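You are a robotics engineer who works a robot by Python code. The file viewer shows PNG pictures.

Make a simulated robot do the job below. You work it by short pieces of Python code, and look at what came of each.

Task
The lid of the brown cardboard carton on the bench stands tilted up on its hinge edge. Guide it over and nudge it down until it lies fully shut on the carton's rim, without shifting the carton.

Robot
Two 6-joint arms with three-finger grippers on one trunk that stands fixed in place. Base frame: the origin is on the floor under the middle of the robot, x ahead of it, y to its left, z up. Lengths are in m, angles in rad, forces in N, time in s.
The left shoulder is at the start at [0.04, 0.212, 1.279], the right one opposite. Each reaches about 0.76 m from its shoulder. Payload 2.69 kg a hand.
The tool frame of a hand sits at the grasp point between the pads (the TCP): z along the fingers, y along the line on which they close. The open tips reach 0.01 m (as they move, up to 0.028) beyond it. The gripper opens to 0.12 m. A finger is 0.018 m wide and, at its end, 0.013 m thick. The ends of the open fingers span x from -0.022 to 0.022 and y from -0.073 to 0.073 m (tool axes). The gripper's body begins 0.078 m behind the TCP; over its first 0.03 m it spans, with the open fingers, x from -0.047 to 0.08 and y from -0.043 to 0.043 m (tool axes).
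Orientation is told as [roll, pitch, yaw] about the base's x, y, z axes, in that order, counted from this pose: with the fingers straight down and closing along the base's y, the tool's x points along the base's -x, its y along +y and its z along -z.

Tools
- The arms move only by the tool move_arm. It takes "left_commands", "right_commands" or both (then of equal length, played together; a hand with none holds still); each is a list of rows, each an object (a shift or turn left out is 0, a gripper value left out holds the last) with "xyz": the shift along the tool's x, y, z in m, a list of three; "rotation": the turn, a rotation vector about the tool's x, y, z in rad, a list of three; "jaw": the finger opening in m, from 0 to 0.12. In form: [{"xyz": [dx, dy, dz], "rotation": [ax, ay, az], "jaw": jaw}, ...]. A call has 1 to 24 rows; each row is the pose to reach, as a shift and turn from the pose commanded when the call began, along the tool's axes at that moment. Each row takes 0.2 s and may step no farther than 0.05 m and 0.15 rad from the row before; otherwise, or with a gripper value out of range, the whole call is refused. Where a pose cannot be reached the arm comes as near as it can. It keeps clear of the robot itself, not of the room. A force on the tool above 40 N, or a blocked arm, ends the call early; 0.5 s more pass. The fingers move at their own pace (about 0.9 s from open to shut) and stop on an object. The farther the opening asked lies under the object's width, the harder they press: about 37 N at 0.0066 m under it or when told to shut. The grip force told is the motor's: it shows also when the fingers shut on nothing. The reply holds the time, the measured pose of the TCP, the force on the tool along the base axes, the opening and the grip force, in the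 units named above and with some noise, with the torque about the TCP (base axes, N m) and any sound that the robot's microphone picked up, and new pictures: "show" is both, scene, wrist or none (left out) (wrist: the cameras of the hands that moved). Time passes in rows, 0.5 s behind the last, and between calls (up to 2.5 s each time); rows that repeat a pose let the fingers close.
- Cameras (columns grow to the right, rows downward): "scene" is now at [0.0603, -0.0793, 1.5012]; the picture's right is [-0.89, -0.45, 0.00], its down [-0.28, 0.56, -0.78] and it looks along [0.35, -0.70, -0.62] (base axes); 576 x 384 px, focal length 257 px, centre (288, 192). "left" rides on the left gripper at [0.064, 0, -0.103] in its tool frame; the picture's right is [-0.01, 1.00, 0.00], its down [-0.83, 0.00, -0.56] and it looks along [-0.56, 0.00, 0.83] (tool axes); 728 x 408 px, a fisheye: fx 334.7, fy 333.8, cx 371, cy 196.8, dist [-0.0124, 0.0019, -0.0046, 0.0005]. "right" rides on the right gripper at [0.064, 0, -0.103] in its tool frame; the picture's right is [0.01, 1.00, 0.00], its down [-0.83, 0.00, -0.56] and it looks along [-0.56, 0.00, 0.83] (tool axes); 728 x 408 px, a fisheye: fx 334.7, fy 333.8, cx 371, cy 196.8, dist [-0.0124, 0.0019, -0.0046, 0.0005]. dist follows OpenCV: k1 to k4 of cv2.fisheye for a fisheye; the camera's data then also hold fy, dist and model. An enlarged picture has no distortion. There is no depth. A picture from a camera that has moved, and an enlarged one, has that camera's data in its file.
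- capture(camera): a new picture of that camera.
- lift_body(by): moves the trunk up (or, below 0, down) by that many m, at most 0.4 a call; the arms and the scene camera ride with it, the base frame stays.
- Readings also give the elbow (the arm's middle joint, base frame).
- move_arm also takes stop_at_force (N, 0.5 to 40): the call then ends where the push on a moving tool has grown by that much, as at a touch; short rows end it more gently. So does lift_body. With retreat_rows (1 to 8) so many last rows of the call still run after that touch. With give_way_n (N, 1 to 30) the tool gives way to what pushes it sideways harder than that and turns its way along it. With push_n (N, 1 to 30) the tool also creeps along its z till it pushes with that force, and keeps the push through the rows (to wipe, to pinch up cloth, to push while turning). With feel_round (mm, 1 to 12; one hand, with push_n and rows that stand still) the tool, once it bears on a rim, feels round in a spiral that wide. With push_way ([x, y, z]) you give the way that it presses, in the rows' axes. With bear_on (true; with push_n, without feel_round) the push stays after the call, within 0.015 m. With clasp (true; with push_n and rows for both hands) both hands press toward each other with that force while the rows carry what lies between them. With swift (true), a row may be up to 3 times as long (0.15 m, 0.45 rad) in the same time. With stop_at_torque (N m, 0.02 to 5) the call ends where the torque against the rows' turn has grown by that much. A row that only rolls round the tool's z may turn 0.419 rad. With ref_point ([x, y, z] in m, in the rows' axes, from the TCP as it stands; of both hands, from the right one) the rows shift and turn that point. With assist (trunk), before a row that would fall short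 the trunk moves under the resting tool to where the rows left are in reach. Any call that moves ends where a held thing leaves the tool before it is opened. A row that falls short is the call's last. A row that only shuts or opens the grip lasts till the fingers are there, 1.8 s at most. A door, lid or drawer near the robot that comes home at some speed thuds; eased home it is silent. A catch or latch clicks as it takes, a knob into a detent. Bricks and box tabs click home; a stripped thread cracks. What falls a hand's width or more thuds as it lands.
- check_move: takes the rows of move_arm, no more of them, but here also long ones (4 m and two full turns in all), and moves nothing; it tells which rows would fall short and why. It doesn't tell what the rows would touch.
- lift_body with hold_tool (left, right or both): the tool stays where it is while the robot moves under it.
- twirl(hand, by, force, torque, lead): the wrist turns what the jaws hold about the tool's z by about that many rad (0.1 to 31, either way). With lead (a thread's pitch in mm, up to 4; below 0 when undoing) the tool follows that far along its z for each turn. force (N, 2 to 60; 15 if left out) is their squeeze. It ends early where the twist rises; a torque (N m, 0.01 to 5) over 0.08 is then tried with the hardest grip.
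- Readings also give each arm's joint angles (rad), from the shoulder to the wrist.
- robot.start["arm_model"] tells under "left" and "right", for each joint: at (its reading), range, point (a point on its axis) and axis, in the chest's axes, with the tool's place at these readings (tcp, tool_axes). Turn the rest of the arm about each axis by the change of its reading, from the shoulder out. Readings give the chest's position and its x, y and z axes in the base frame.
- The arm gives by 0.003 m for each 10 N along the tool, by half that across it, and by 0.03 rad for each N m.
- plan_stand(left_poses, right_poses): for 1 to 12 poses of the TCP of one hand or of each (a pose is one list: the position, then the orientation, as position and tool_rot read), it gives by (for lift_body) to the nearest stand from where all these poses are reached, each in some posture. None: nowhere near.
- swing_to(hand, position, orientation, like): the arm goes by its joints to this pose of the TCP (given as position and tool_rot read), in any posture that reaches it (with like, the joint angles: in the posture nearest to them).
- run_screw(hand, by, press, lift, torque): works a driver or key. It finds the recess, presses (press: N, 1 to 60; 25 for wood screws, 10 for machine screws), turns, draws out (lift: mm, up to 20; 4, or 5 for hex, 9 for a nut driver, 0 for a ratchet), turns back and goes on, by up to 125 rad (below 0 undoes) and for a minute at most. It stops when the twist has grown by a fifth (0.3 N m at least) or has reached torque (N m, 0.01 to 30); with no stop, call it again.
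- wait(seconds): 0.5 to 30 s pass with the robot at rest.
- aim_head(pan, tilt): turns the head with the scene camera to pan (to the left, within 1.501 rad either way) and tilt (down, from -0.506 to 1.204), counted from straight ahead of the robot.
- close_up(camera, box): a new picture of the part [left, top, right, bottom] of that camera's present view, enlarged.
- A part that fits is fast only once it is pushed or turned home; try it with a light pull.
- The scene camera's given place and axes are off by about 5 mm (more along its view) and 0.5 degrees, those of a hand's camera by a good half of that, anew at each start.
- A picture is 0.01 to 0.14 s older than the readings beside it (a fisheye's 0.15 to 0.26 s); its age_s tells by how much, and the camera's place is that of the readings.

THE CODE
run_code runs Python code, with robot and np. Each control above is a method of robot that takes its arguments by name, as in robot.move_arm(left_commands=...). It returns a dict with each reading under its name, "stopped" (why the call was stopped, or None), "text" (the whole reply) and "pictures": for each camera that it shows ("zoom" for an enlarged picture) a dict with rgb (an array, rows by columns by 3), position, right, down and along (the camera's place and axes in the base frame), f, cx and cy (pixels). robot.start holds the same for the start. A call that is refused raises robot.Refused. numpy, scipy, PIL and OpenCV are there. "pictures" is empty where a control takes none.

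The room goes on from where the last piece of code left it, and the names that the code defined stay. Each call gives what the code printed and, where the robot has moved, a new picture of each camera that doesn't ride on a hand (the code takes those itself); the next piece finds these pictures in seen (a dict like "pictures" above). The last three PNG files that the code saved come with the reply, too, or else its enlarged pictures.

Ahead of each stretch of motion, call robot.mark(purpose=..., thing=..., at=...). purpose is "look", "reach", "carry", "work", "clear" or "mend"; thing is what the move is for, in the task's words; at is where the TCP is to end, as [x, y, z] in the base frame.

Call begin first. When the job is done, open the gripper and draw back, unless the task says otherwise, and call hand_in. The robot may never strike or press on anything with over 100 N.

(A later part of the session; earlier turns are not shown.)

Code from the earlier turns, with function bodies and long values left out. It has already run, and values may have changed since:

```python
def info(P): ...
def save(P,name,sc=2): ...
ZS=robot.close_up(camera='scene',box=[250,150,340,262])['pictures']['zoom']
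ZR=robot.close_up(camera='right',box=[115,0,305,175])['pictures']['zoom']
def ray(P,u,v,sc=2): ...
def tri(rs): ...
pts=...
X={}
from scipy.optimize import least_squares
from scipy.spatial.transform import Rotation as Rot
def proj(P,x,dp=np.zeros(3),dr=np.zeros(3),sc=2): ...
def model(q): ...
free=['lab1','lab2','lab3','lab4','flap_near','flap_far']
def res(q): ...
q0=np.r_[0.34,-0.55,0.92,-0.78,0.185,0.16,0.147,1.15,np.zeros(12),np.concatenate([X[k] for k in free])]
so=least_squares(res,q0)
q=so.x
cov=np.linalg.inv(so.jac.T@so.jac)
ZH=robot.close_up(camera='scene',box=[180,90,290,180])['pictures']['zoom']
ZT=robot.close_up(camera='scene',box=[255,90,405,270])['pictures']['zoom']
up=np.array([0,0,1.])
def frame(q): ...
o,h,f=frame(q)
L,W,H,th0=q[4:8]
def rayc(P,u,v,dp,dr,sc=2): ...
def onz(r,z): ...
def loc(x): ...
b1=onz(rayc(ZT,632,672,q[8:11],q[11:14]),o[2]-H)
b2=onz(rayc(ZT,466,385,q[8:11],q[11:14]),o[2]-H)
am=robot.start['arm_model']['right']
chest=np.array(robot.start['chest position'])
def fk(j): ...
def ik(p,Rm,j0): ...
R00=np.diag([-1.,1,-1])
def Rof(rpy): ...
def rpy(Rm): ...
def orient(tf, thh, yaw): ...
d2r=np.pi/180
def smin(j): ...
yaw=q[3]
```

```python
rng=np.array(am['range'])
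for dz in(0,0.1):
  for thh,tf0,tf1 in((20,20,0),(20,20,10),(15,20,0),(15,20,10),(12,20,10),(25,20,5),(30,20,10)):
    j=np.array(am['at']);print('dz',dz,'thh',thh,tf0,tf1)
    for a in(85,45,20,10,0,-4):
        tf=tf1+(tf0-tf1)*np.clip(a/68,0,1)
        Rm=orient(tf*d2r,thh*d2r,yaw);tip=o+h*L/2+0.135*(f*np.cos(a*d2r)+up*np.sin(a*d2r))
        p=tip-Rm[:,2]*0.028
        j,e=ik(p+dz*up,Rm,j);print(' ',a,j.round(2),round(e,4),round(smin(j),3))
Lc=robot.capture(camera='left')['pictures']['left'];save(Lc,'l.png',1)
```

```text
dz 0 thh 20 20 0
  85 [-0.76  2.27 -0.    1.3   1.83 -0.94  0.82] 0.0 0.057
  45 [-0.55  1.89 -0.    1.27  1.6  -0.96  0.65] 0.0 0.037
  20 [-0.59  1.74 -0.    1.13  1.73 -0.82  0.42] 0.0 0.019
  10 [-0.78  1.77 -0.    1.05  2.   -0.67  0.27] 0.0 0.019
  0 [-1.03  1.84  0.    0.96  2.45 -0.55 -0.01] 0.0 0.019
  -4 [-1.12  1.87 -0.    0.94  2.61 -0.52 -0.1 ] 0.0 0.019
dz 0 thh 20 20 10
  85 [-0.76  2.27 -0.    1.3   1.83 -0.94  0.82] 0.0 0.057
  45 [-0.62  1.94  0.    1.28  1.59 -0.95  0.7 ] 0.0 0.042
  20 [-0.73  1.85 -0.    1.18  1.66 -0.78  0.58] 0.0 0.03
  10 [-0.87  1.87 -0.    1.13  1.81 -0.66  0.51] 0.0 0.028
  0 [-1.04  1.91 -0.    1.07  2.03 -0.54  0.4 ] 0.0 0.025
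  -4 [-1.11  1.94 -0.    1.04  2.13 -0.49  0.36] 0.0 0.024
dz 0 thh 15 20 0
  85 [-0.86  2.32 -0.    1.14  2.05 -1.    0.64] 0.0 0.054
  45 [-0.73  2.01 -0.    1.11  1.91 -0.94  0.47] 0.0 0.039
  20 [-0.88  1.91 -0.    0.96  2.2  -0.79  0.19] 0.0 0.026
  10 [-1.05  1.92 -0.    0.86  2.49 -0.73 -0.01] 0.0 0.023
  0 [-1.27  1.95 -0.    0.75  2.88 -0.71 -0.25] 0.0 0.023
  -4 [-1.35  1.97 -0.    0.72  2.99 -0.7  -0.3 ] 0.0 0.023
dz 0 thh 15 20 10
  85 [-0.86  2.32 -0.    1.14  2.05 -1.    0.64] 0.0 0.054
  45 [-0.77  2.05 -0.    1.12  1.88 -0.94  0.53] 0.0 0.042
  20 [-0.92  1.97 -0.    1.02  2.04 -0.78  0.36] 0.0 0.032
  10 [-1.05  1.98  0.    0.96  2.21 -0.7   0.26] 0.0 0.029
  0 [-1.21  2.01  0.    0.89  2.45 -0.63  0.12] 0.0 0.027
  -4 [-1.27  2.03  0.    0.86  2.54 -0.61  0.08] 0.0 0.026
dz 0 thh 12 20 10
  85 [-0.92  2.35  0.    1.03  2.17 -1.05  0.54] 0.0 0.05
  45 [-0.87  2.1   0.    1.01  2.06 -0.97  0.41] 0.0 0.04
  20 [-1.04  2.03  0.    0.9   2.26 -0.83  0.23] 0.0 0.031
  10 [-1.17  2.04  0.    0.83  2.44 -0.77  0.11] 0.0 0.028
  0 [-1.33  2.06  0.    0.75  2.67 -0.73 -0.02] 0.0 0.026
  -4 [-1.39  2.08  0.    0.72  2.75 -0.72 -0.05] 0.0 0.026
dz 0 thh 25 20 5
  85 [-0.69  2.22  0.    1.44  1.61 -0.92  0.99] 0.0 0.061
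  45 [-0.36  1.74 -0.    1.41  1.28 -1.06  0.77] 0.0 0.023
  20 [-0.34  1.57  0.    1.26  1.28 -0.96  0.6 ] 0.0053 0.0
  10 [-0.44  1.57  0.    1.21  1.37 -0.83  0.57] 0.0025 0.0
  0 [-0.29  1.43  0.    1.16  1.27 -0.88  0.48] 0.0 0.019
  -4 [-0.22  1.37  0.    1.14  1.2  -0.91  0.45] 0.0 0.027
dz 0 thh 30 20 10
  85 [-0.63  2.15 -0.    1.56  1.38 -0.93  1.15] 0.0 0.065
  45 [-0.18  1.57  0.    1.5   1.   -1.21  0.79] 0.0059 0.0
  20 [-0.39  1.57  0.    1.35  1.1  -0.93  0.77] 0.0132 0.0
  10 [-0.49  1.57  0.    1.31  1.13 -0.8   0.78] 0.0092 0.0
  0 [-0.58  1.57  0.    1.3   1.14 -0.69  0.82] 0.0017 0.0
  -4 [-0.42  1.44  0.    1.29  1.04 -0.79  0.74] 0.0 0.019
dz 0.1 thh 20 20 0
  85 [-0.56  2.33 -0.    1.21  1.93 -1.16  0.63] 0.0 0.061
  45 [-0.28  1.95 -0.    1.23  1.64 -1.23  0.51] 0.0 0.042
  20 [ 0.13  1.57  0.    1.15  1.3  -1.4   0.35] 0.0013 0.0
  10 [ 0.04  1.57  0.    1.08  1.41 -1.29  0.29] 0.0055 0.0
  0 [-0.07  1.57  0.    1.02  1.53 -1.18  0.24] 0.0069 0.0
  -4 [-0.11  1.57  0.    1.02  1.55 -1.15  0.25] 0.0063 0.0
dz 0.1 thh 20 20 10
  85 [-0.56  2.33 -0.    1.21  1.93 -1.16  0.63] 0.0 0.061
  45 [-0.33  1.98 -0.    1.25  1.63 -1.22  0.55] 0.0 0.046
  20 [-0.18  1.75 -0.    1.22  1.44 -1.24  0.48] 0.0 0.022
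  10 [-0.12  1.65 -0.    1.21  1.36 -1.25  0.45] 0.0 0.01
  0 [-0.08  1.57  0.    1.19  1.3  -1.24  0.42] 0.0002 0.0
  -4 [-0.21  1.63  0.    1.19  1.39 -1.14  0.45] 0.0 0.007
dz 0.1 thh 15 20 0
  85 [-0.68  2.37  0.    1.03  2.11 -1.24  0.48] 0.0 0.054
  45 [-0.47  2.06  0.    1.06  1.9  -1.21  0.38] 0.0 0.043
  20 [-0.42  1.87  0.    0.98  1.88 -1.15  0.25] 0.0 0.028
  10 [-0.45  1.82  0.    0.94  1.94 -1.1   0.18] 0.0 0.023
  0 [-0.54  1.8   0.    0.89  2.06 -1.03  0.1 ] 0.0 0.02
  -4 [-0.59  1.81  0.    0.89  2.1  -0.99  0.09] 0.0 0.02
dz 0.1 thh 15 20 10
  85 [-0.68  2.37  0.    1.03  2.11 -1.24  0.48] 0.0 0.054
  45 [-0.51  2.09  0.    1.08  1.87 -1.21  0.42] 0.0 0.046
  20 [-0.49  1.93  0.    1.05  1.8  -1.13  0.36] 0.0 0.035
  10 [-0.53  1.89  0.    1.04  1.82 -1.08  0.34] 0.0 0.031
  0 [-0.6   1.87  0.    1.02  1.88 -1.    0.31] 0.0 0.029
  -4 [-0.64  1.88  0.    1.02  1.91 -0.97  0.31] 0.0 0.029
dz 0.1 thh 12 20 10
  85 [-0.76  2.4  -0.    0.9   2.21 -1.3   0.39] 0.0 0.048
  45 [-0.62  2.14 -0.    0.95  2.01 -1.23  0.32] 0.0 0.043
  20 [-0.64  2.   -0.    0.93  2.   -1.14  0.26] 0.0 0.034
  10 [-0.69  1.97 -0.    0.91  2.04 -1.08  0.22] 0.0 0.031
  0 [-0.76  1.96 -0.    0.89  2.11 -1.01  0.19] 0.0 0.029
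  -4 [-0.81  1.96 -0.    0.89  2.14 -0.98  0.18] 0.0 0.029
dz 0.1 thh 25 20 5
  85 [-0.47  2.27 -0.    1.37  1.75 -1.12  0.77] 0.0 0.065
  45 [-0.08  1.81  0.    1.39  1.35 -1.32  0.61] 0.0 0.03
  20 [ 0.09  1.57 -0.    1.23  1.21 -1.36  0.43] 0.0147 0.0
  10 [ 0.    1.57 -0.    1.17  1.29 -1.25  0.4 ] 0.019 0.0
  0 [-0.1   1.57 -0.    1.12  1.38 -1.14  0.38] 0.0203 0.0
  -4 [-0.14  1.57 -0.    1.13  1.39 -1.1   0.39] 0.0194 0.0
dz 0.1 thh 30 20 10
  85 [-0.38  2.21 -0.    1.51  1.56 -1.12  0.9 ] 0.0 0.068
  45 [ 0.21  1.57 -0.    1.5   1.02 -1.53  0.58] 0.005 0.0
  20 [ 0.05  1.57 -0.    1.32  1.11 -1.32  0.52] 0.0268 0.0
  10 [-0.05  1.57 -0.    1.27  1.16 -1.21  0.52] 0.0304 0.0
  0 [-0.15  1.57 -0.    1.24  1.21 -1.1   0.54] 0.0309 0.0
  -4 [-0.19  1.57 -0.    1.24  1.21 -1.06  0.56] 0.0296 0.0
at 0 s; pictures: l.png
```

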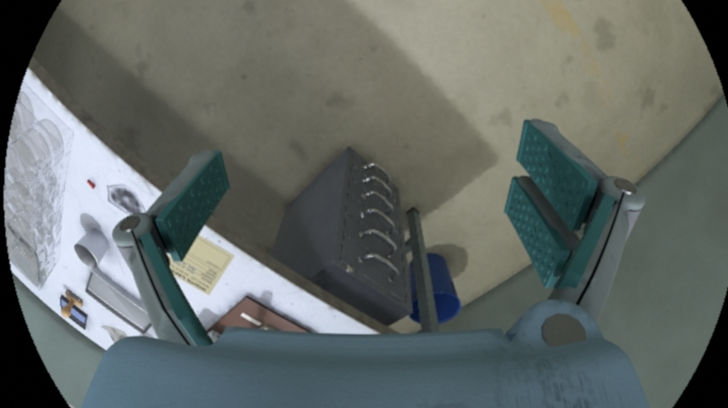

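```python
for dz,thh,tf0,tf1 in((0,25,25,20),(0,28,25,25),(0,30,28,28),(0.1,15,25,25),(0.1,18,28,25)):
    j=np.array(am['at']);print('dz',dz,'thh',thh,tf0,tf1)
    for a in(85,45,20,10,0,-4,-8):
        tf=tf1+(tf0-tf1)*np.clip(a/68,0,1)
        Rm=orient(tf*d2r,thh*d2r,yaw);tip=o+h*L/2+0.135*(f*np.cos(a*d2r)+up*np.sin(a*d2r))
        p=tip-Rm[:,2]*0.028
        j,e=ik(p+dz*up,Rm,j);print(' ',a,j.round(2),round(e,4),round(smin(j),3))
cur_p=np.array(robot.start['right_position']);cur_R=Rof(robot.start['right_tool_rot'])
def rows(poses,jaw=None):
    out=[]
    for p,Rm in poses:
        r={'xyz':(cur_R.T@(p-cur_p)).tolist(),'rotation':Rot.from_matrix(cur_R.T@Rm).as_rotvec().tolist()}
        if jaw is not None:r['jaw']=jaw
        out.append(r)
    return out
for thh,tf in((26,24),(16,25)):
    Rm=orient(tf*d2r,thh*d2r,yaw)
    ps=[(o+h*L/2+0.135*(f*np.cos(a*d2r)+up*np.sin(a*d2r))-Rm[:,2]*0.028,Rm) for a in(90,68,45,20,10,0,-4,-8)]
    print(robot.check_move(right_commands=rows(ps))['text'])
```

```text
dz 0 thh 25 25 20
  85 [-0.76  2.28 -0.    1.43  1.61 -0.94  1.02] 0.0 0.064
  45 [-0.61  1.93 -0.    1.43  1.32 -0.98  0.92] 0.0 0.047
  20 [-0.74  1.85 -0.    1.35  1.29 -0.82  0.91] 0.0 0.038
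  10 [-0.87  1.89  0.    1.3   1.34 -0.7   0.95] 0.0 0.04
  0 [-1.04  1.94  0.    1.25  1.41 -0.56  0.99] 0.0 0.038
  -4 [-1.11  1.97  0.    1.23  1.44 -0.51  1.01] 0.0 0.037
  -8 [-1.17  2.01  0.    1.2   1.47 -0.47  1.04] 0.0 0.034
dz 0 thh 28 25 25
  85 [-0.72  2.25  0.    1.51  1.48 -0.94  1.12] 0.0 0.066
  45 [-0.58  1.89  0.    1.5   1.18 -1.02  1.  ] 0.0 0.044
  20 [-0.75  1.85  0.    1.42  1.12 -0.86  1.05] 0.0 0.04
  10 [-0.9   1.91  0.    1.37  1.14 -0.73  1.13] 0.0 0.046
  0 [-1.07  1.98  0.    1.32  1.17 -0.61  1.24] 0.0 0.048
  -4 [-1.14  2.01  0.    1.3   1.18 -0.56  1.28] 0.0 0.047
  -8 [-1.21  2.04  0.    1.27  1.19 -0.52  1.32] 0.0 0.044
dz 0 thh 30 28 28
  85 [-0.75  2.27 -0.    1.54  1.4  -0.96  1.2 ] 0.0 0.07
  45 [-0.61  1.91 -0.    1.54  1.1  -1.04  1.08] 0.0 0.046
  20 [-0.79  1.87  0.    1.46  1.03 -0.88  1.15] 0.0 0.044
  10 [-0.94  1.93 -0.    1.41  1.04 -0.76  1.25] 0.0 0.051
  0 [-1.11  2.    0.    1.36  1.04 -0.65  1.37] 0.0 0.055
  -4 [-1.17  2.03  0.    1.33  1.05 -0.6   1.42] 0.0 0.053
  -8 [-1.24  2.06  0.    1.31  1.05 -0.57  1.47] 0.0 0.051
dz 0.1 thh 15 25 25
  85 [-0.72  2.42  0.    1.03  2.07 -1.25  0.51] 0.0 0.056
  45 [-0.6   2.16  0.    1.12  1.81 -1.21  0.51] 0.0 0.051
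  20 [-0.64  2.05  0.    1.13  1.71 -1.12  0.53] 0.0 0.045
  10 [-0.71  2.03  0.    1.12  1.71 -1.06  0.54] 0.0 0.043
  0 [-0.79  2.03  0.    1.11  1.74 -0.99  0.56] 0.0 0.042
  -4 [-0.83  2.04  0.    1.11  1.75 -0.96  0.57] 0.0 0.042
  -8 [-0.88  2.05  0.    1.1   1.77 -0.93  0.58] 0.0 0.042
dz 0.1 thh 18 28 25
  85 [-0.69  2.42 -0.    1.14  1.96 -1.22  0.62] 0.0 0.061
  45 [-0.54  2.13 -0.    1.23  1.67 -1.21  0.61] 0.0 0.055
  20 [-0.56  1.99 -0.    1.23  1.55 -1.14  0.62] 0.0 0.046
  10 [-0.61  1.97 -0.    1.22  1.55 -1.08  0.63] 0.0 0.043
  0 [-0.69  1.97 -0.    1.21  1.57 -1.    0.66] 0.0 0.043
  -4 [-0.74  1.98 -0.    1.21  1.58 -0.97  0.67] 0.0 0.043
  -8 [-0.79  1.99 -0.    1.2   1.6  -0.93  0.68] 0.0 0.043
right hand would fall short: row 8 (row 8: joint 1 at its end (1 is at the shoulder); short by 0.005 m and 0.0 rad; another posture of the arm reaches the last pose; with assist the robot looks for a place from which the rows are in reach)
right hand would fall short: row 6, 7, 8 (row 6: joint 1 at its end (1 is at the shoulder); short by 0.015 m and 0.0 rad; another posture of the arm reaches the last pose; with assist the robot looks for a place from which the rows are in reach)
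at 0 s; pictures: scene
```

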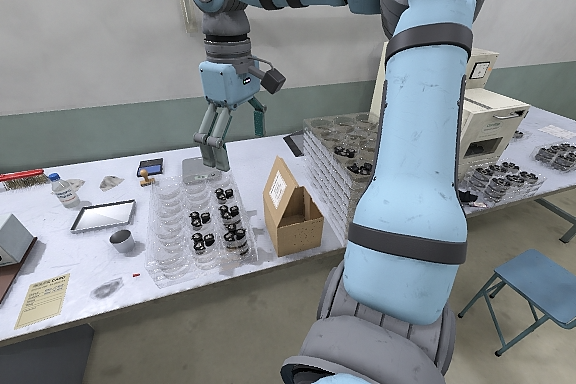

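```python
from scipy.spatial.transform import Slerp
Rw=orient(25*d2r,15*d2r,yaw)
def lidax(a): return f*np.cos(a)+up*np.sin(a), -f*np.sin(a)+up*np.cos(a)
l,n=lidax(th0)
pre=o+h*L/2+0.137*l+0.04*n-Rw[:,2]*0.026
print(pre,loc(pre))
robot.mark(purpose='reach',thing='lid of the brown cardboard carton',at=pre.tolist())
r=robot.lift_body(by=-0.1);print(r['text'])
cur_p=np.array(r['right_position']);cur_R=Rof(r['right_tool_rot'])
ZS3=robot.close_up(camera='scene',box=[250,125,340,245])['pictures']['zoom'];save(ZS3,'zs3.png')
N=10
sl=Slerp([0,1],Rot.from_matrix([cur_R,Rw]))
ps=[]
for i in range(1,N+1):
    t=i/N;s_=t*t*(3-2*t)
    ps.append((cur_p+(pre-cur_p)*s_,sl(s_).as_matrix()))
rw=rows(ps,jaw=0.0)
print(max(np.linalg.norm(ps[i][0]-ps[i-1][0]) for i in range(1,N)),max(Rot.from_matrix(ps[i][1]@ps[i-1][1].T).magnitude() for i in range(1,N)))
c=robot.check_move(right_commands=rw);print(c['text'])
if 'fall short' not in c['text'] or 'no row' in c['text'].lower():
    r=robot.move_arm(right_commands=rw,show='wrist');print(r['text'])
    cur_p,cur_R=ps[-1]
    save(r['pictures']['right'],'r1.png')
```

```text
[ 0.39713558 -0.61113447  1.09570208] [0.08149155 0.00316893 1.09570208]
t: 1.8
left_position: [0.5518, 0.212, 0.952]
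left_tool_rot: [0.0, 0.001, -0.001]
left_force: [0.1, 0.0, -0.3]
left_wrist_torque: [0.03, -0.02, 0.01]
left_width: 0.1198
left_finger_force: 0.0
left_joint angles: [1.201, 0.0, 0.0, 0.798, -0.002, -1.998, 0.0]
left_elbow: [0.3233, 0.2125, 1.1017]
right_position: [0.3252, -0.4031, 1.1878]
right_tool_rot: [0.002, 0.0, 0.001]
right_force: [-1.1, -0.6, -0.4]
right_wrist_torque: [0.01, 0.01, -0.02]
right_width: 0.12
right_finger_force: 0.1
right_joint angles: [-0.065, 2.487, 0.0, 1.607, 2.484, -1.477, 0.023]
right_elbow: [0.0828, -0.3929, 1.4109]
trunk travel left (down, up): [-0.306, 0.191]
chest position: [-0.0003, -0.0003, 1.178]
chest axes: [[1.0, 0.0, 0.0], [0.0, 1.0, 0.0], [0.0, 0.0, 1.0]]
head pan, tilt: [-1.103, 0.674]
0.03531439271446008 0.1295433247364492
every row is in reach
t: 4.2
left_position: [0.5524, 0.2135, 0.9514]
left_tool_rot: [0.0, 0.001, -0.001]
left_force: [-0.4, 0.0, -0.1]
left_wrist_torque: [-0.01, -0.01, 0.01]
left_width: 0.1198
left_finger_force: 0.1
left_joint angles: [1.199, 0.0, 0.0, 0.799, -0.002, -1.998, 0.0]
left_elbow: [0.3233, 0.2125, 1.1017]
right_position: [0.3943, -0.6107, 1.0961]
right_tool_rot: [-0.451, -0.232, -0.667]
right_force: [0.2, -0.1, 0.1]
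right_wrist_torque: [-0.01, 0.03, -0.01]
right_width: 0.0
right_finger_force: 29.9
right_joint angles: [-0.707, 2.41, 0.0, 1.018, 2.068, -1.276, 0.496]
right_elbow: [0.2033, -0.4055, 1.3271]
right joints allow a turn about the tool's z of: [2.443, -3.491]
trunk travel left (down, up): [-0.306, 0.191]
chest position: [0.0, -0.0006, 1.1781]
chest axes: [[1.0, 0.0, -0.0002], [0.0, 1.0, 0.0002], [0.0002, -0.0002, 1.0]]
head pan, tilt: [-1.103, 0.674]
at 4 s; pictures: scene, zs3.png, r1.png
```

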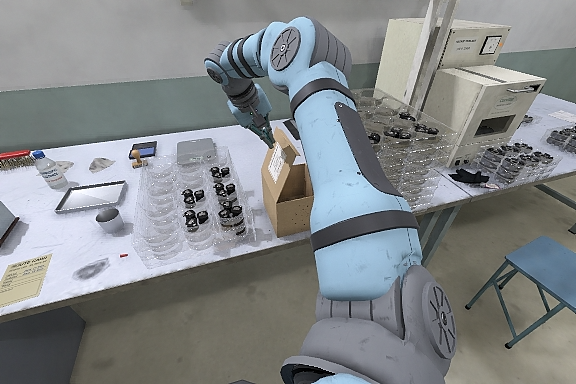

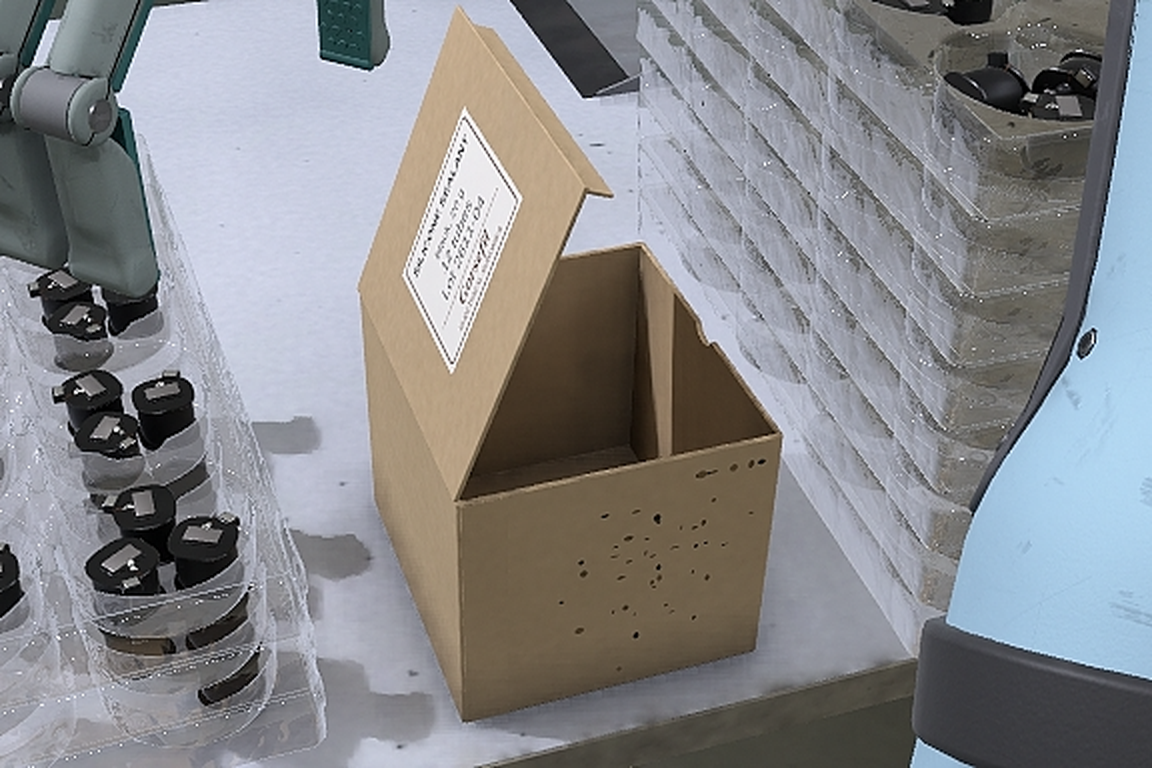

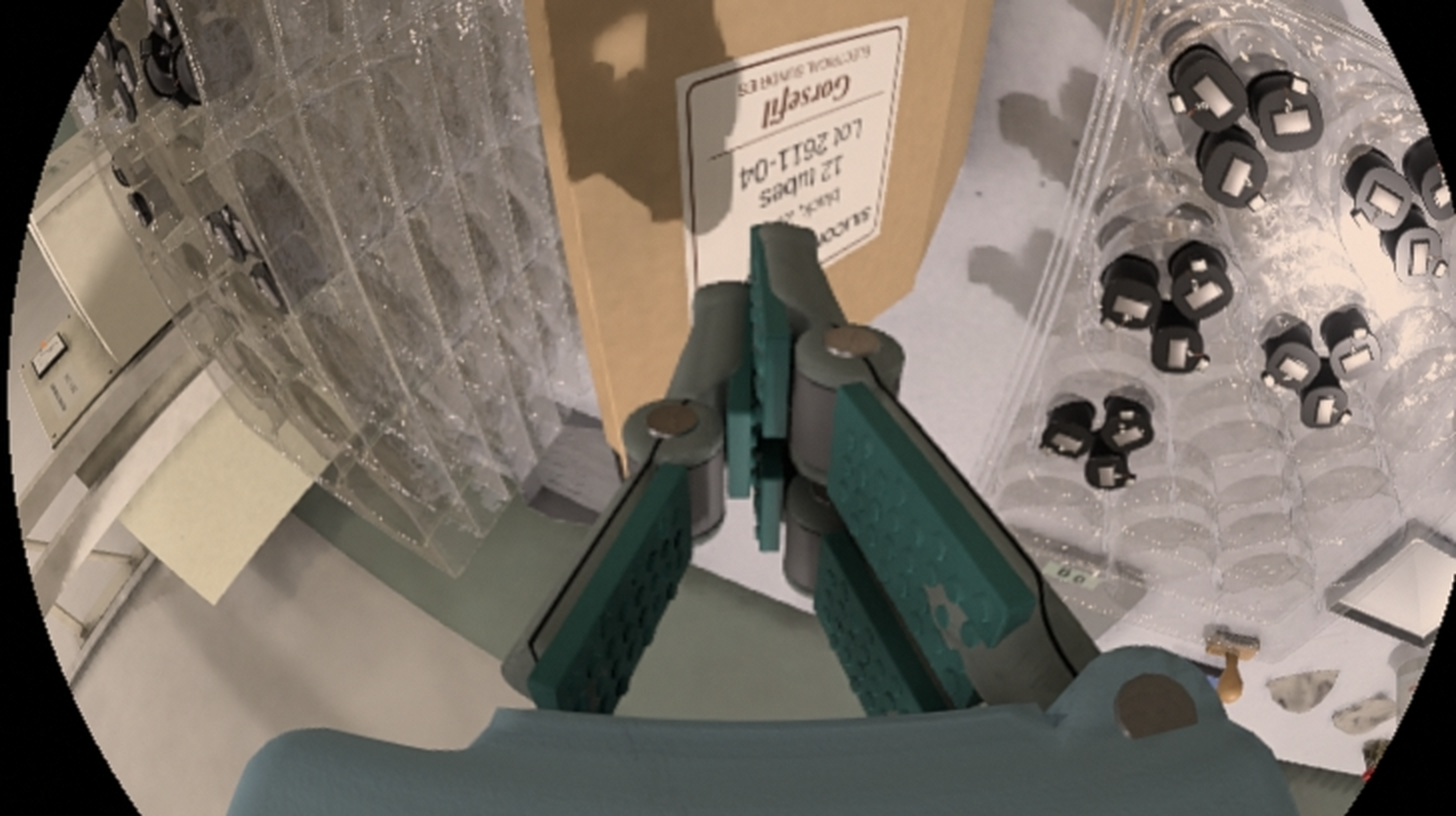

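```python
c=robot.capture(camera='right');R1=c['pictures']['right'];info(R1);print(c['text'])
ZR2=robot.close_up(camera='right',box=[250,0,510,260])['pictures']['zoom'];info(ZR2);save(ZR2,'zr2.png')
ZS4=robot.close_up(camera='scene',box=[235,105,325,205])['pictures']['zoom'];info(ZS4);save(ZS4,'zs4.png')
```

```text
{'position': array([ 0.3573, -0.5227,  1.1718]), 'right': array([ 0.6341,  0.6466, -0.424 ]), 'down': array([ 0.6962, -0.2389,  0.677 ]), 'along': array([ 0.3364, -0.7245, -0.6016]), 'f': 334.7, 'cx': 371.0, 'cy': 196.8, 'fy': 333.8, 'dist': array([-0.0124,  0.0019, -0.0046,  0.0005]), 'model': 'fisheye', 'age_s': 0.226} (408, 728, 3)
taken
{'position': array([ 0.3573, -0.5227,  1.1718]), 'right': array([ 0.6341,  0.6466, -0.424 ]), 'down': array([ 0.6962, -0.2389,  0.677 ]), 'along': array([ 0.3364, -0.7245, -0.6016]), 'f': 768.3, 'cx': 335.2, 'cy': 564.2, 'age_s': 0.226} (728, 728, 3)
{'position': array([ 0.0603, -0.0795,  1.4011]), 'right': array([-8.925e-01, -4.511e-01,  1.000e-04]), 'down': array([-0.2817,  0.5572, -0.7811]), 'along': array([ 0.3523, -0.6972, -0.6244]), 'f': 986.7, 'cx': 318.7, 'cy': 334.1, 'age_s': 0.104} (384, 576, 3)
at 4 s; pictures: zr2.png, zs4.png
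```

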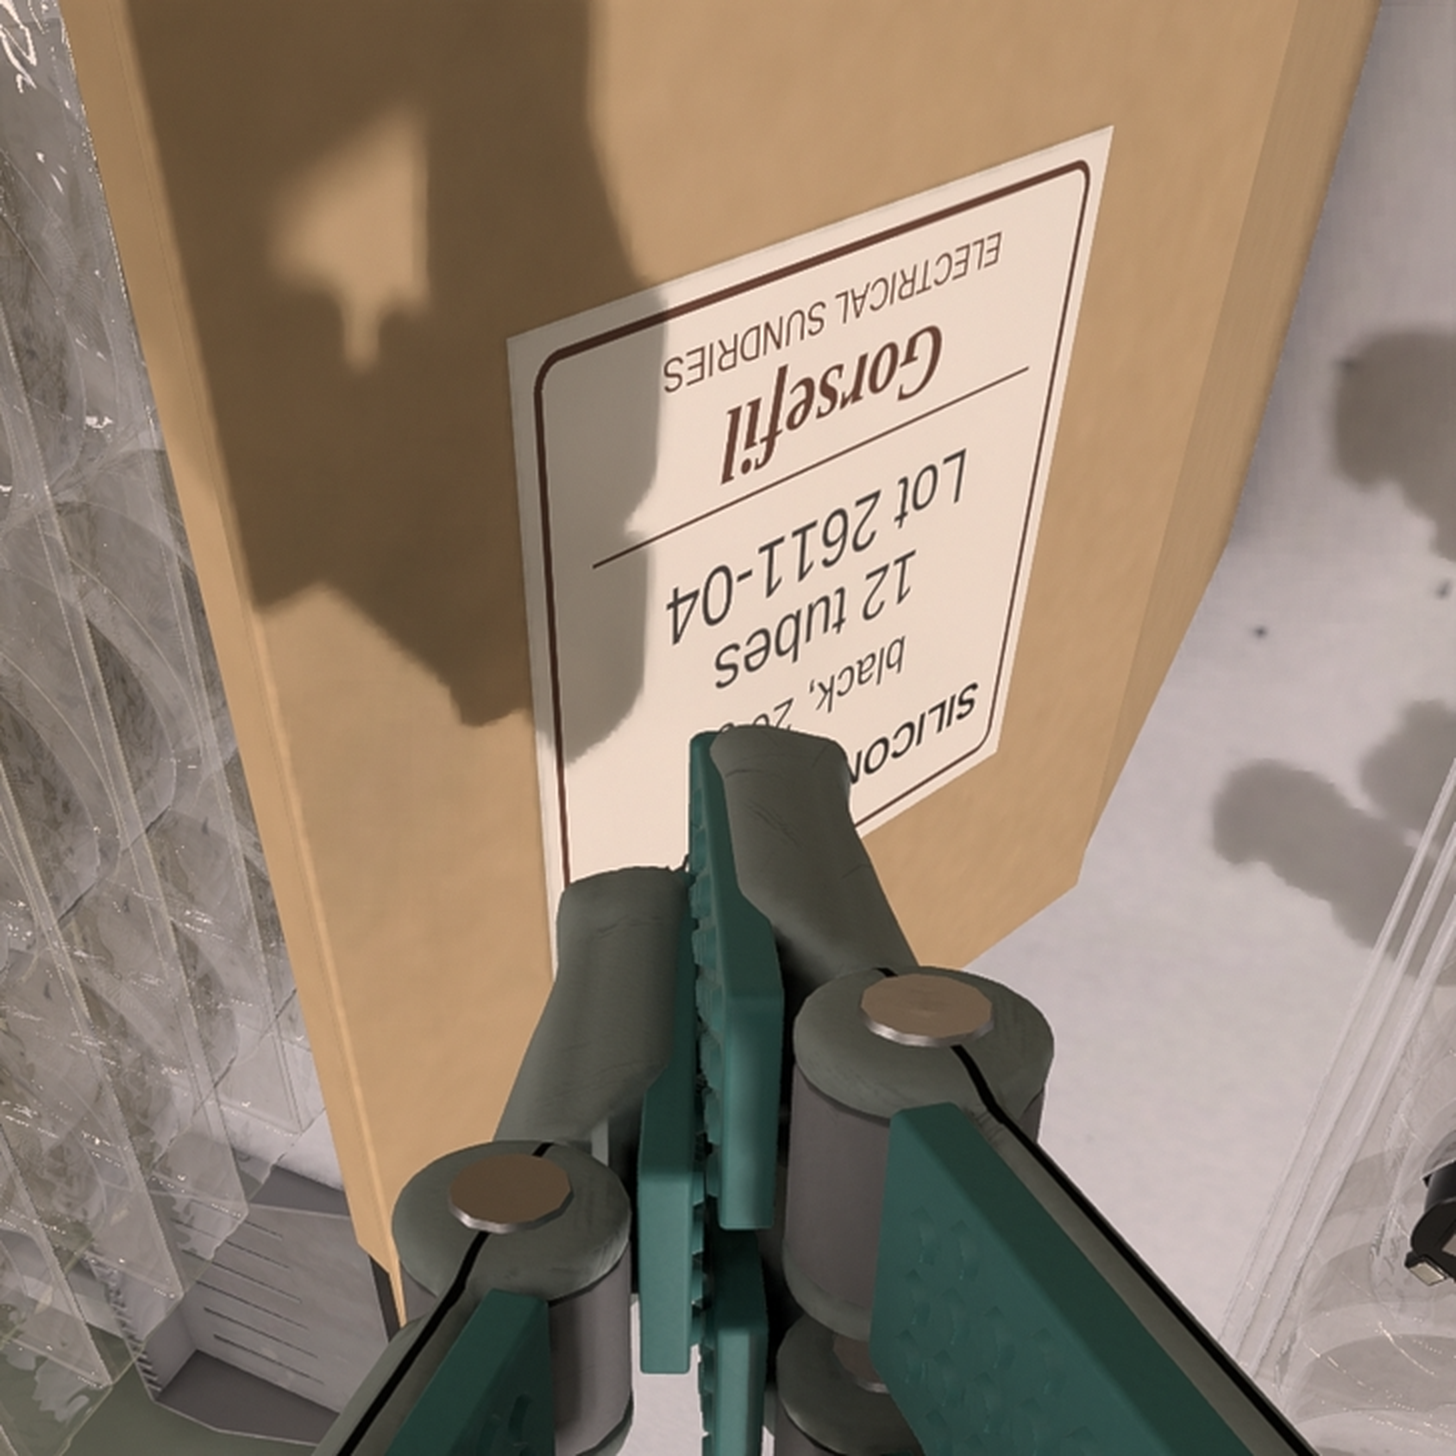

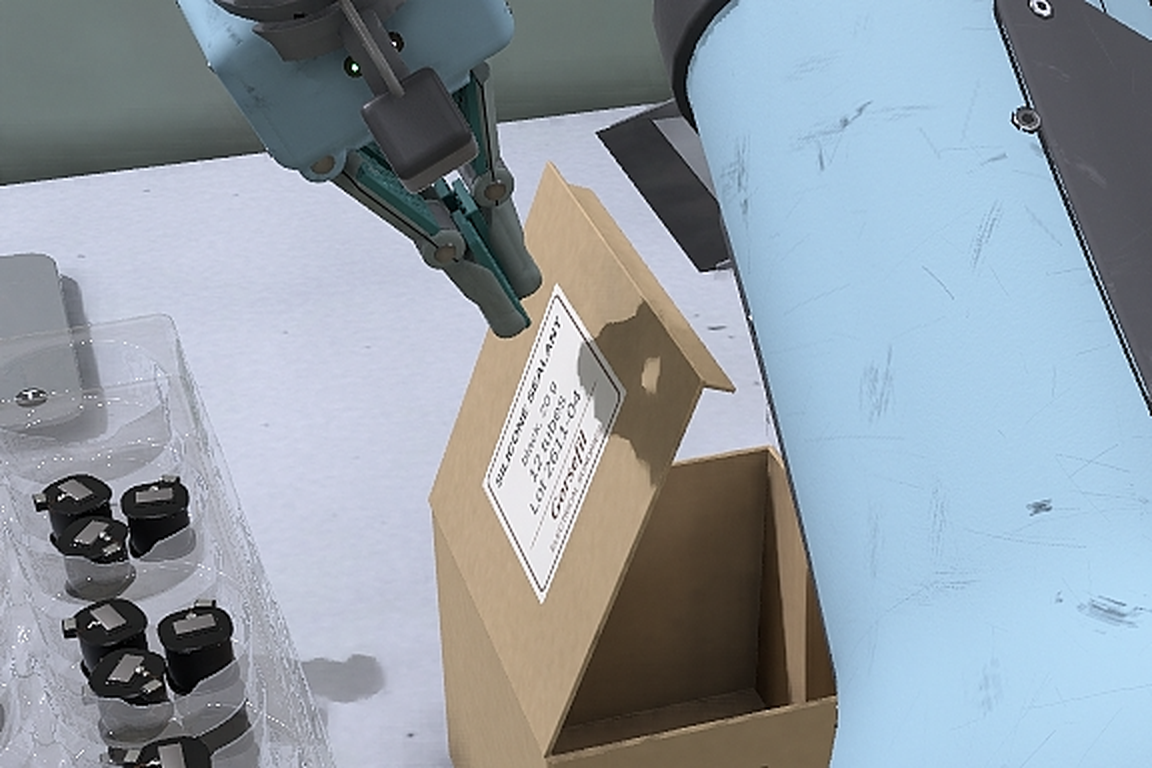

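```python
obs=[(ZS,'s',k,v[0],2) for k,v in pts.items()]+[(ZR,'r',k,v[1],3) for k,v in pts.items()]
for k,v in {'lab2':(507,339),'lab3':(1113,126),'lab4':(996,750),'hinge_far':(1077,884),'flap_far':(359,1246)}.items(): obs.append((ZR2,'r',k,v,4))
for k,v in {'hinge_near':(457,501),'hinge_far':(358,290),'lid_near':(586,188),'lid_far':(459,5),'front_near':(781,434),'front_far':(643,242),'bot_hn':(465,721),'bot_fn':(755,650),'flap_near':(613,194),'flap_far':(492,28),'lab1':(465,107),'lab2':(523,198),'lab3':(452,374),'lab4':(402,274)}.items(): obs.append((ZS3,'s',k,v,2))
def B(P): return np.array([P['right'],P['down'],P['along']]).T
def corr(P,c,q):
    i=8 if c=='s' else 14
    return B(P)@q[i:i+3],B(P)@q[i+3:i+6]
def res2(q):
    m=model(q); r=[]
    for i,k in enumerate(free): m[k]=q[20+3*i:23+3*i]
    for P,c,k,v,sg in obs: r+=list((proj(P,m[k],*corr(P,c,q))-v)/sg)
    r+=list(q[8:11]/0.005)+list(q[11:14]/0.008)+list(q[14:17]/0.003)+list(q[17:20]/0.005)
    return np.array(r)
qq=q.copy();qq[8:20]=0
so=least_squares(res2,qq);q2=so.x
print(q2[:20].round(4));print(np.sqrt(np.diag(np.linalg.inv(so.jac.T@so.jac)))[:8].round(4));print(so.fun.round(1))
o,h,f=frame(q2);L,W,H,th0=q2[4:8];l,n=lidax(th0)
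for i,k in enumerate(free):
    x=q2[20+3*i:23+3*i]-o;print(k,np.round([x@h,x@l,x@n],4))
mp=np.array(r['right_position']);mR=Rof(r['right_tool_rot'])
for uv,xx in(((692,735),0.022),((845,745),0.022),((565,885),0.009),((685,868),0.009)):
    a,d=rayc(ZR2,*uv,*corr(ZR2,'r',q2));a=mR.T@(a-mp);d=mR.T@d
    print(a.round(4),(a+d*(xx-a[0])/d[0]).round(4))
x,e=tri([rayc(ZR2,692,735,*corr(ZR2,'r',q2)),rayc(ZS4,530,324,*corr(ZS4,'s',q2))]);print(mR.T@(x-mp),e)
print(mp-cur_p,Rot.from_matrix(mR@cur_R.T).as_rotvec())
```

```text
[ 3.4200e-01 -5.5390e-01  9.2690e-01 -7.7790e-01  1.7760e-01  1.5790e-01
  1.4350e-01  1.1934e+00 -4.8000e-03  3.0000e-04  2.0000e-04  7.6000e-03
  1.0000e-04 -7.4000e-03 -1.4000e-03 -7.0000e-04  3.0000e-04  6.1000e-03
 -6.1000e-03 -4.7000e-03]
[0.0019 0.0018 0.0028 0.0039 0.001  0.0007 0.001  0.0037]
[-0.6  1.1 -0.5 -0.4  0.3 -0.6  0.3  1.4  1.4 -0.3  0.4 -1.5 -1.1 -0.
  0.   0.4 -0.  -0.2  0.3 -0.2  0.4 -0.2  0.2  0.2  0.3  0.  -0.  -0.1
 -0.7  0.3 -0.4  0.1  0.9  0.4  0.7 -1.3 -0.8 -0.4 -1.   1.   1.  -0.
 -0.1  0.  -0.1 -0.2  0.2  0.6 -0.  -0.1  0.5 -0.3  0.3  0.1 -0.9 -0.1
 -0.4  0.3 -0.1  0.   0.7 -0.3  0.3  0.  -0.3 -0.2 -0.  -0.1 -0.2 -0.5
 -0.1  0.  -0.1  2.   0.9 -0.8  0.2 -0.7 -0.8 -0.2  0.1 -0.4 -0.3  0.3
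  0.   0.3 -0.5  0.1 -0.5  0.1 -0.2 -0.   0.  -0.1 -1.   0.1  0.   0.9
  0.  -0.9 -0.5 -0.2  0.1  1.2 -1.2 -0.9]
lab1 [0.1292 0.1293 0.0039]
lab2 [0.0441 0.1286 0.0032]
lab3 [0.044  0.0378 0.0029]
lab4 [0.1277 0.0394 0.0043]
flap_near [ 0.0078  0.1542 -0.0151]
flap_far [ 0.1692  0.1554 -0.0139]
[ 0.0642 -0.0003 -0.1031] [0.022  0.0007 0.0196]
[ 0.0642 -0.0003 -0.1031] [0.022  0.013  0.0174]
[ 0.0642 -0.0003 -0.1031] [ 0.009  -0.0101  0.0188]
[ 0.0642 -0.0003 -0.1031] [0.009  0.0002 0.0225]
[0.01991401 0.00090328 0.02567708] [np.float64(0.00019231016681105003), np.float64(0.0001923101668111277)]
[-0.00283558  0.00043447  0.00039792] [ 0.00200406  0.00450014 -0.0010392 ]
at 4 s; pictures: none, as the robot has not moved
```

```python
ctool=np.array([0.008,-0.010,0.022])
def tcp(a,rr,off=0.003):
    l,n=lidax(a);return o+h*L/2+rr*l+off*n-Rw@ctool
c0=cur_p+Rw@ctool-o
a0=np.arctan2(c0[2],c0@f);r0=np.hypot(c0[2],c0@f);print(a0/d2r,r0,c0@h)
a0-=0.003/r0
e0=cur_p-tcp(a0,r0)
N=12;ps=[]
for i in range(1,N+1):
    t=i/N
    ps.append((tcp(a0+(45*d2r-a0)*t,r0+(0.138-r0)*t)+e0*max(0,1-3*t),Rw))
robot.mark(purpose='work',thing='lid of the brown cardboard carton',at=tcp(0,0.138).tolist())
r=robot.move_arm(right_commands=rows(ps),show='wrist');print(r['text'])
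cur_p,cur_R=ps[-1]
save(r['pictures']['right'],'r2.png')
ZS5=robot.close_up(camera='scene',box=[250,125,340,245])['pictures']['zoom'];save(ZS5,'zs5.png')
```

```text
82.11722067499433 0.15337083941079815 0.07736889747995171
t: 6.9
left_position: [0.5524, 0.2134, 0.9514]
left_tool_rot: [0.0, 0.001, -0.001]
left_force: [-0.7, -0.8, 0.3]
left_wrist_torque: [0.01, 0.01, 0.0]
left_width: 0.1198
left_finger_force: 0.0
left_joint angles: [1.199, 0.0, 0.0, 0.798, 0.0, -1.998, 0.0]
left_elbow: [0.3233, 0.2125, 1.1017]
right_position: [0.3504, -0.6726, 1.0439]
right_tool_rot: [-0.453, -0.24, -0.667]
right_force: [-0.4, 1.1, 0.3]
right_wrist_torque: [-0.02, -0.03, -0.01]
right_width: 0.0
right_finger_force: 30.5
right_joint angles: [-0.695, 2.197, 0.0, 1.037, 1.885, -1.173, 0.469]
right_elbow: [0.1687, -0.4483, 1.2955]
right joints allow a turn about the tool's z of: [2.443, -3.491]
trunk travel left (down, up): [-0.306, 0.191]
chest position: [-0.0001, -0.0007, 1.1781]
chest axes: [[1.0, 0.0, -0.0002], [0.0, 1.0, 0.0004], [0.0002, -0.0004, 1.0]]
head pan, tilt: [-1.103, 0.674]
at 7 s; pictures: scene, r2.png, zs5.png
```

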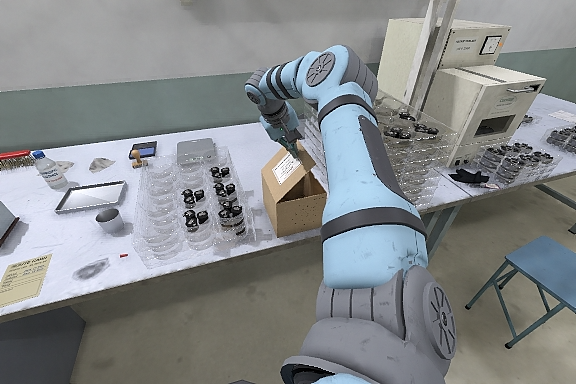

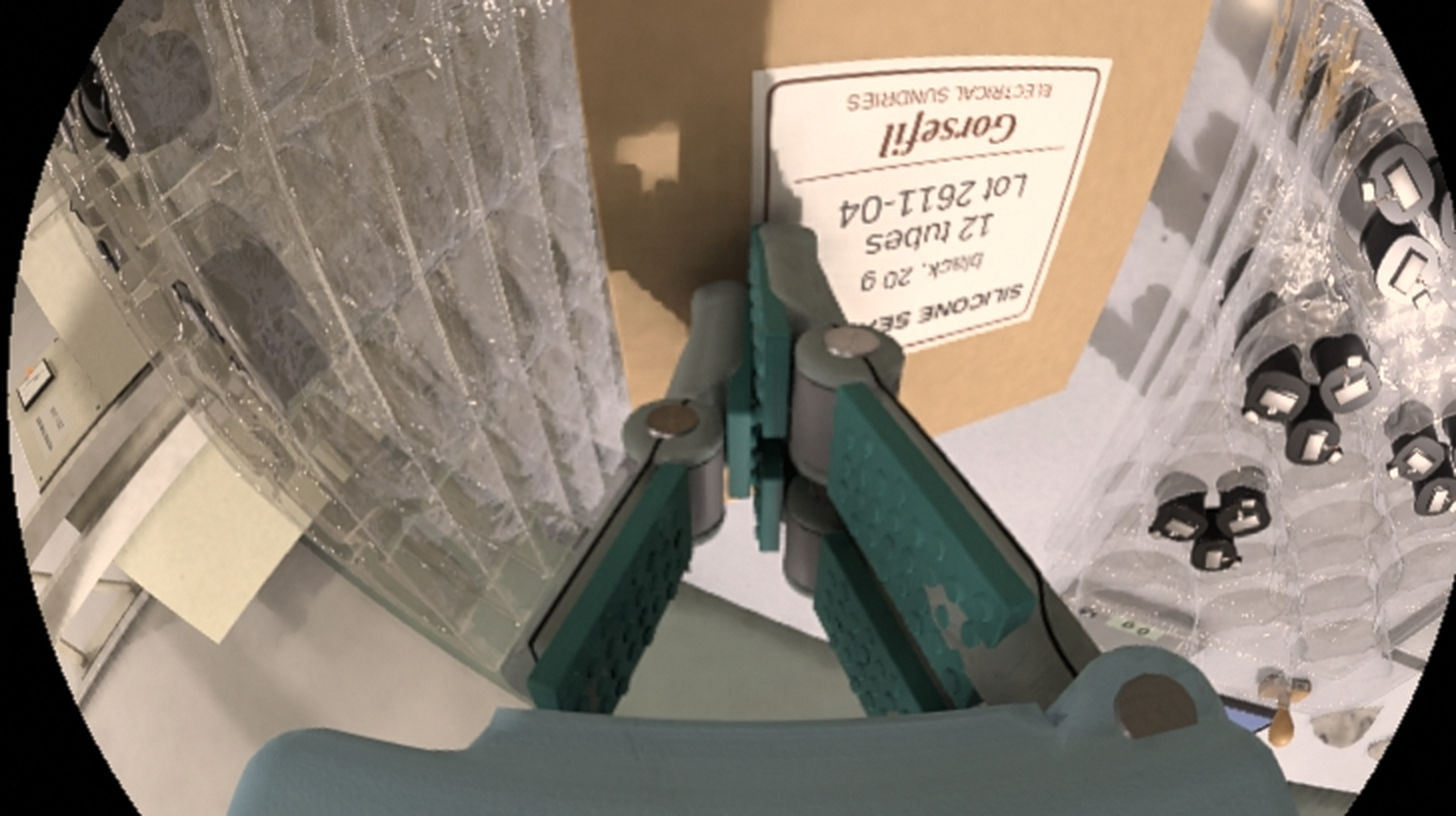

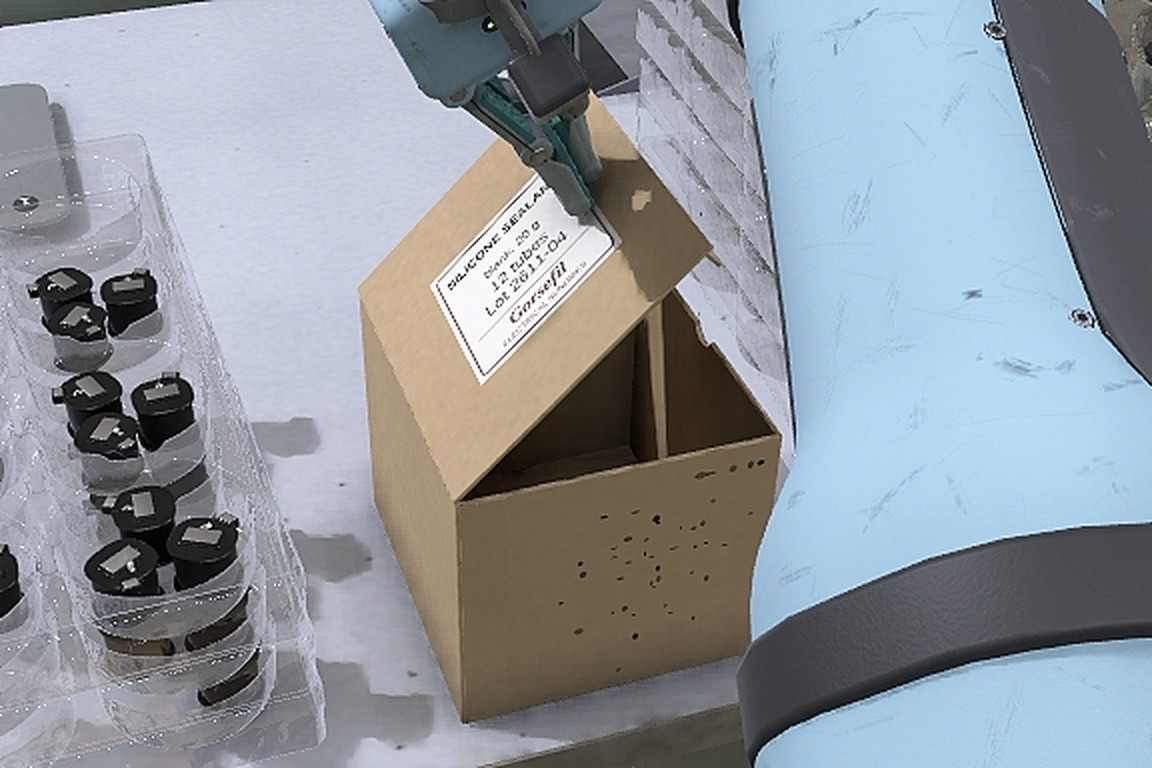

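```python
N=12
ps=[(tcp((45+(8-45)*i/N)*d2r,0.138),Rw) for i in range(1,N+1)]
r=robot.move_arm(right_commands=rows(ps),show='wrist');print(r['text'])
cur_p,cur_R=ps[-1];print(cur_p)
save(r['pictures']['right'],'r3.png')
ZS6=robot.close_up(camera='scene',box=[250,125,340,245])['pictures']['zoom'];save(ZS6,'zs6.png')
ZS7=robot.close_up(camera='scene',box=[270,175,335,220])['pictures']['zoom'];save(ZS7,'zs7.png')
```

```text
t: 9.7
left_position: [0.5525, 0.2134, 0.9513]
left_tool_rot: [0.002, 0.001, -0.001]
left_force: [0.3, 0.1, -0.7]
left_wrist_torque: [0.0, -0.02, 0.03]
left_width: 0.1198
left_finger_force: 0.1
left_joint angles: [1.199, 0.0, 0.0, 0.799, -0.002, -1.998, 0.0]
left_elbow: [0.3233, 0.2125, 1.1017]
right_position: [0.3224, -0.7006, 0.9656]
right_tool_rot: [-0.453, -0.24, -0.669]
right_force: [0.0, 0.5, 0.3]
right_wrist_torque: [0.01, 0.02, 0.03]
right_width: 0.0
right_finger_force: 30.6
right_joint angles: [-0.841, 2.08, 0.0, 1.033, 1.834, -0.991, 0.496]
right_elbow: [0.1674, -0.4687, 1.2531]
right joints allow a turn about the tool's z of: [2.443, -3.491]
trunk travel left (down, up): [-0.306, 0.191]
chest position: [0.0001, -0.0007, 1.1781]
chest axes: [[1.0, 0.0, -0.0003], [0.0, 1.0, 0.0003], [0.0003, -0.0003, 1.0]]
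head pan, tilt: [-1.103, 0.674]
[ 0.32444347 -0.70124139  0.96595717]
at 10 s; pictures: scene, r3.png, zs6.png, zs7.png
```

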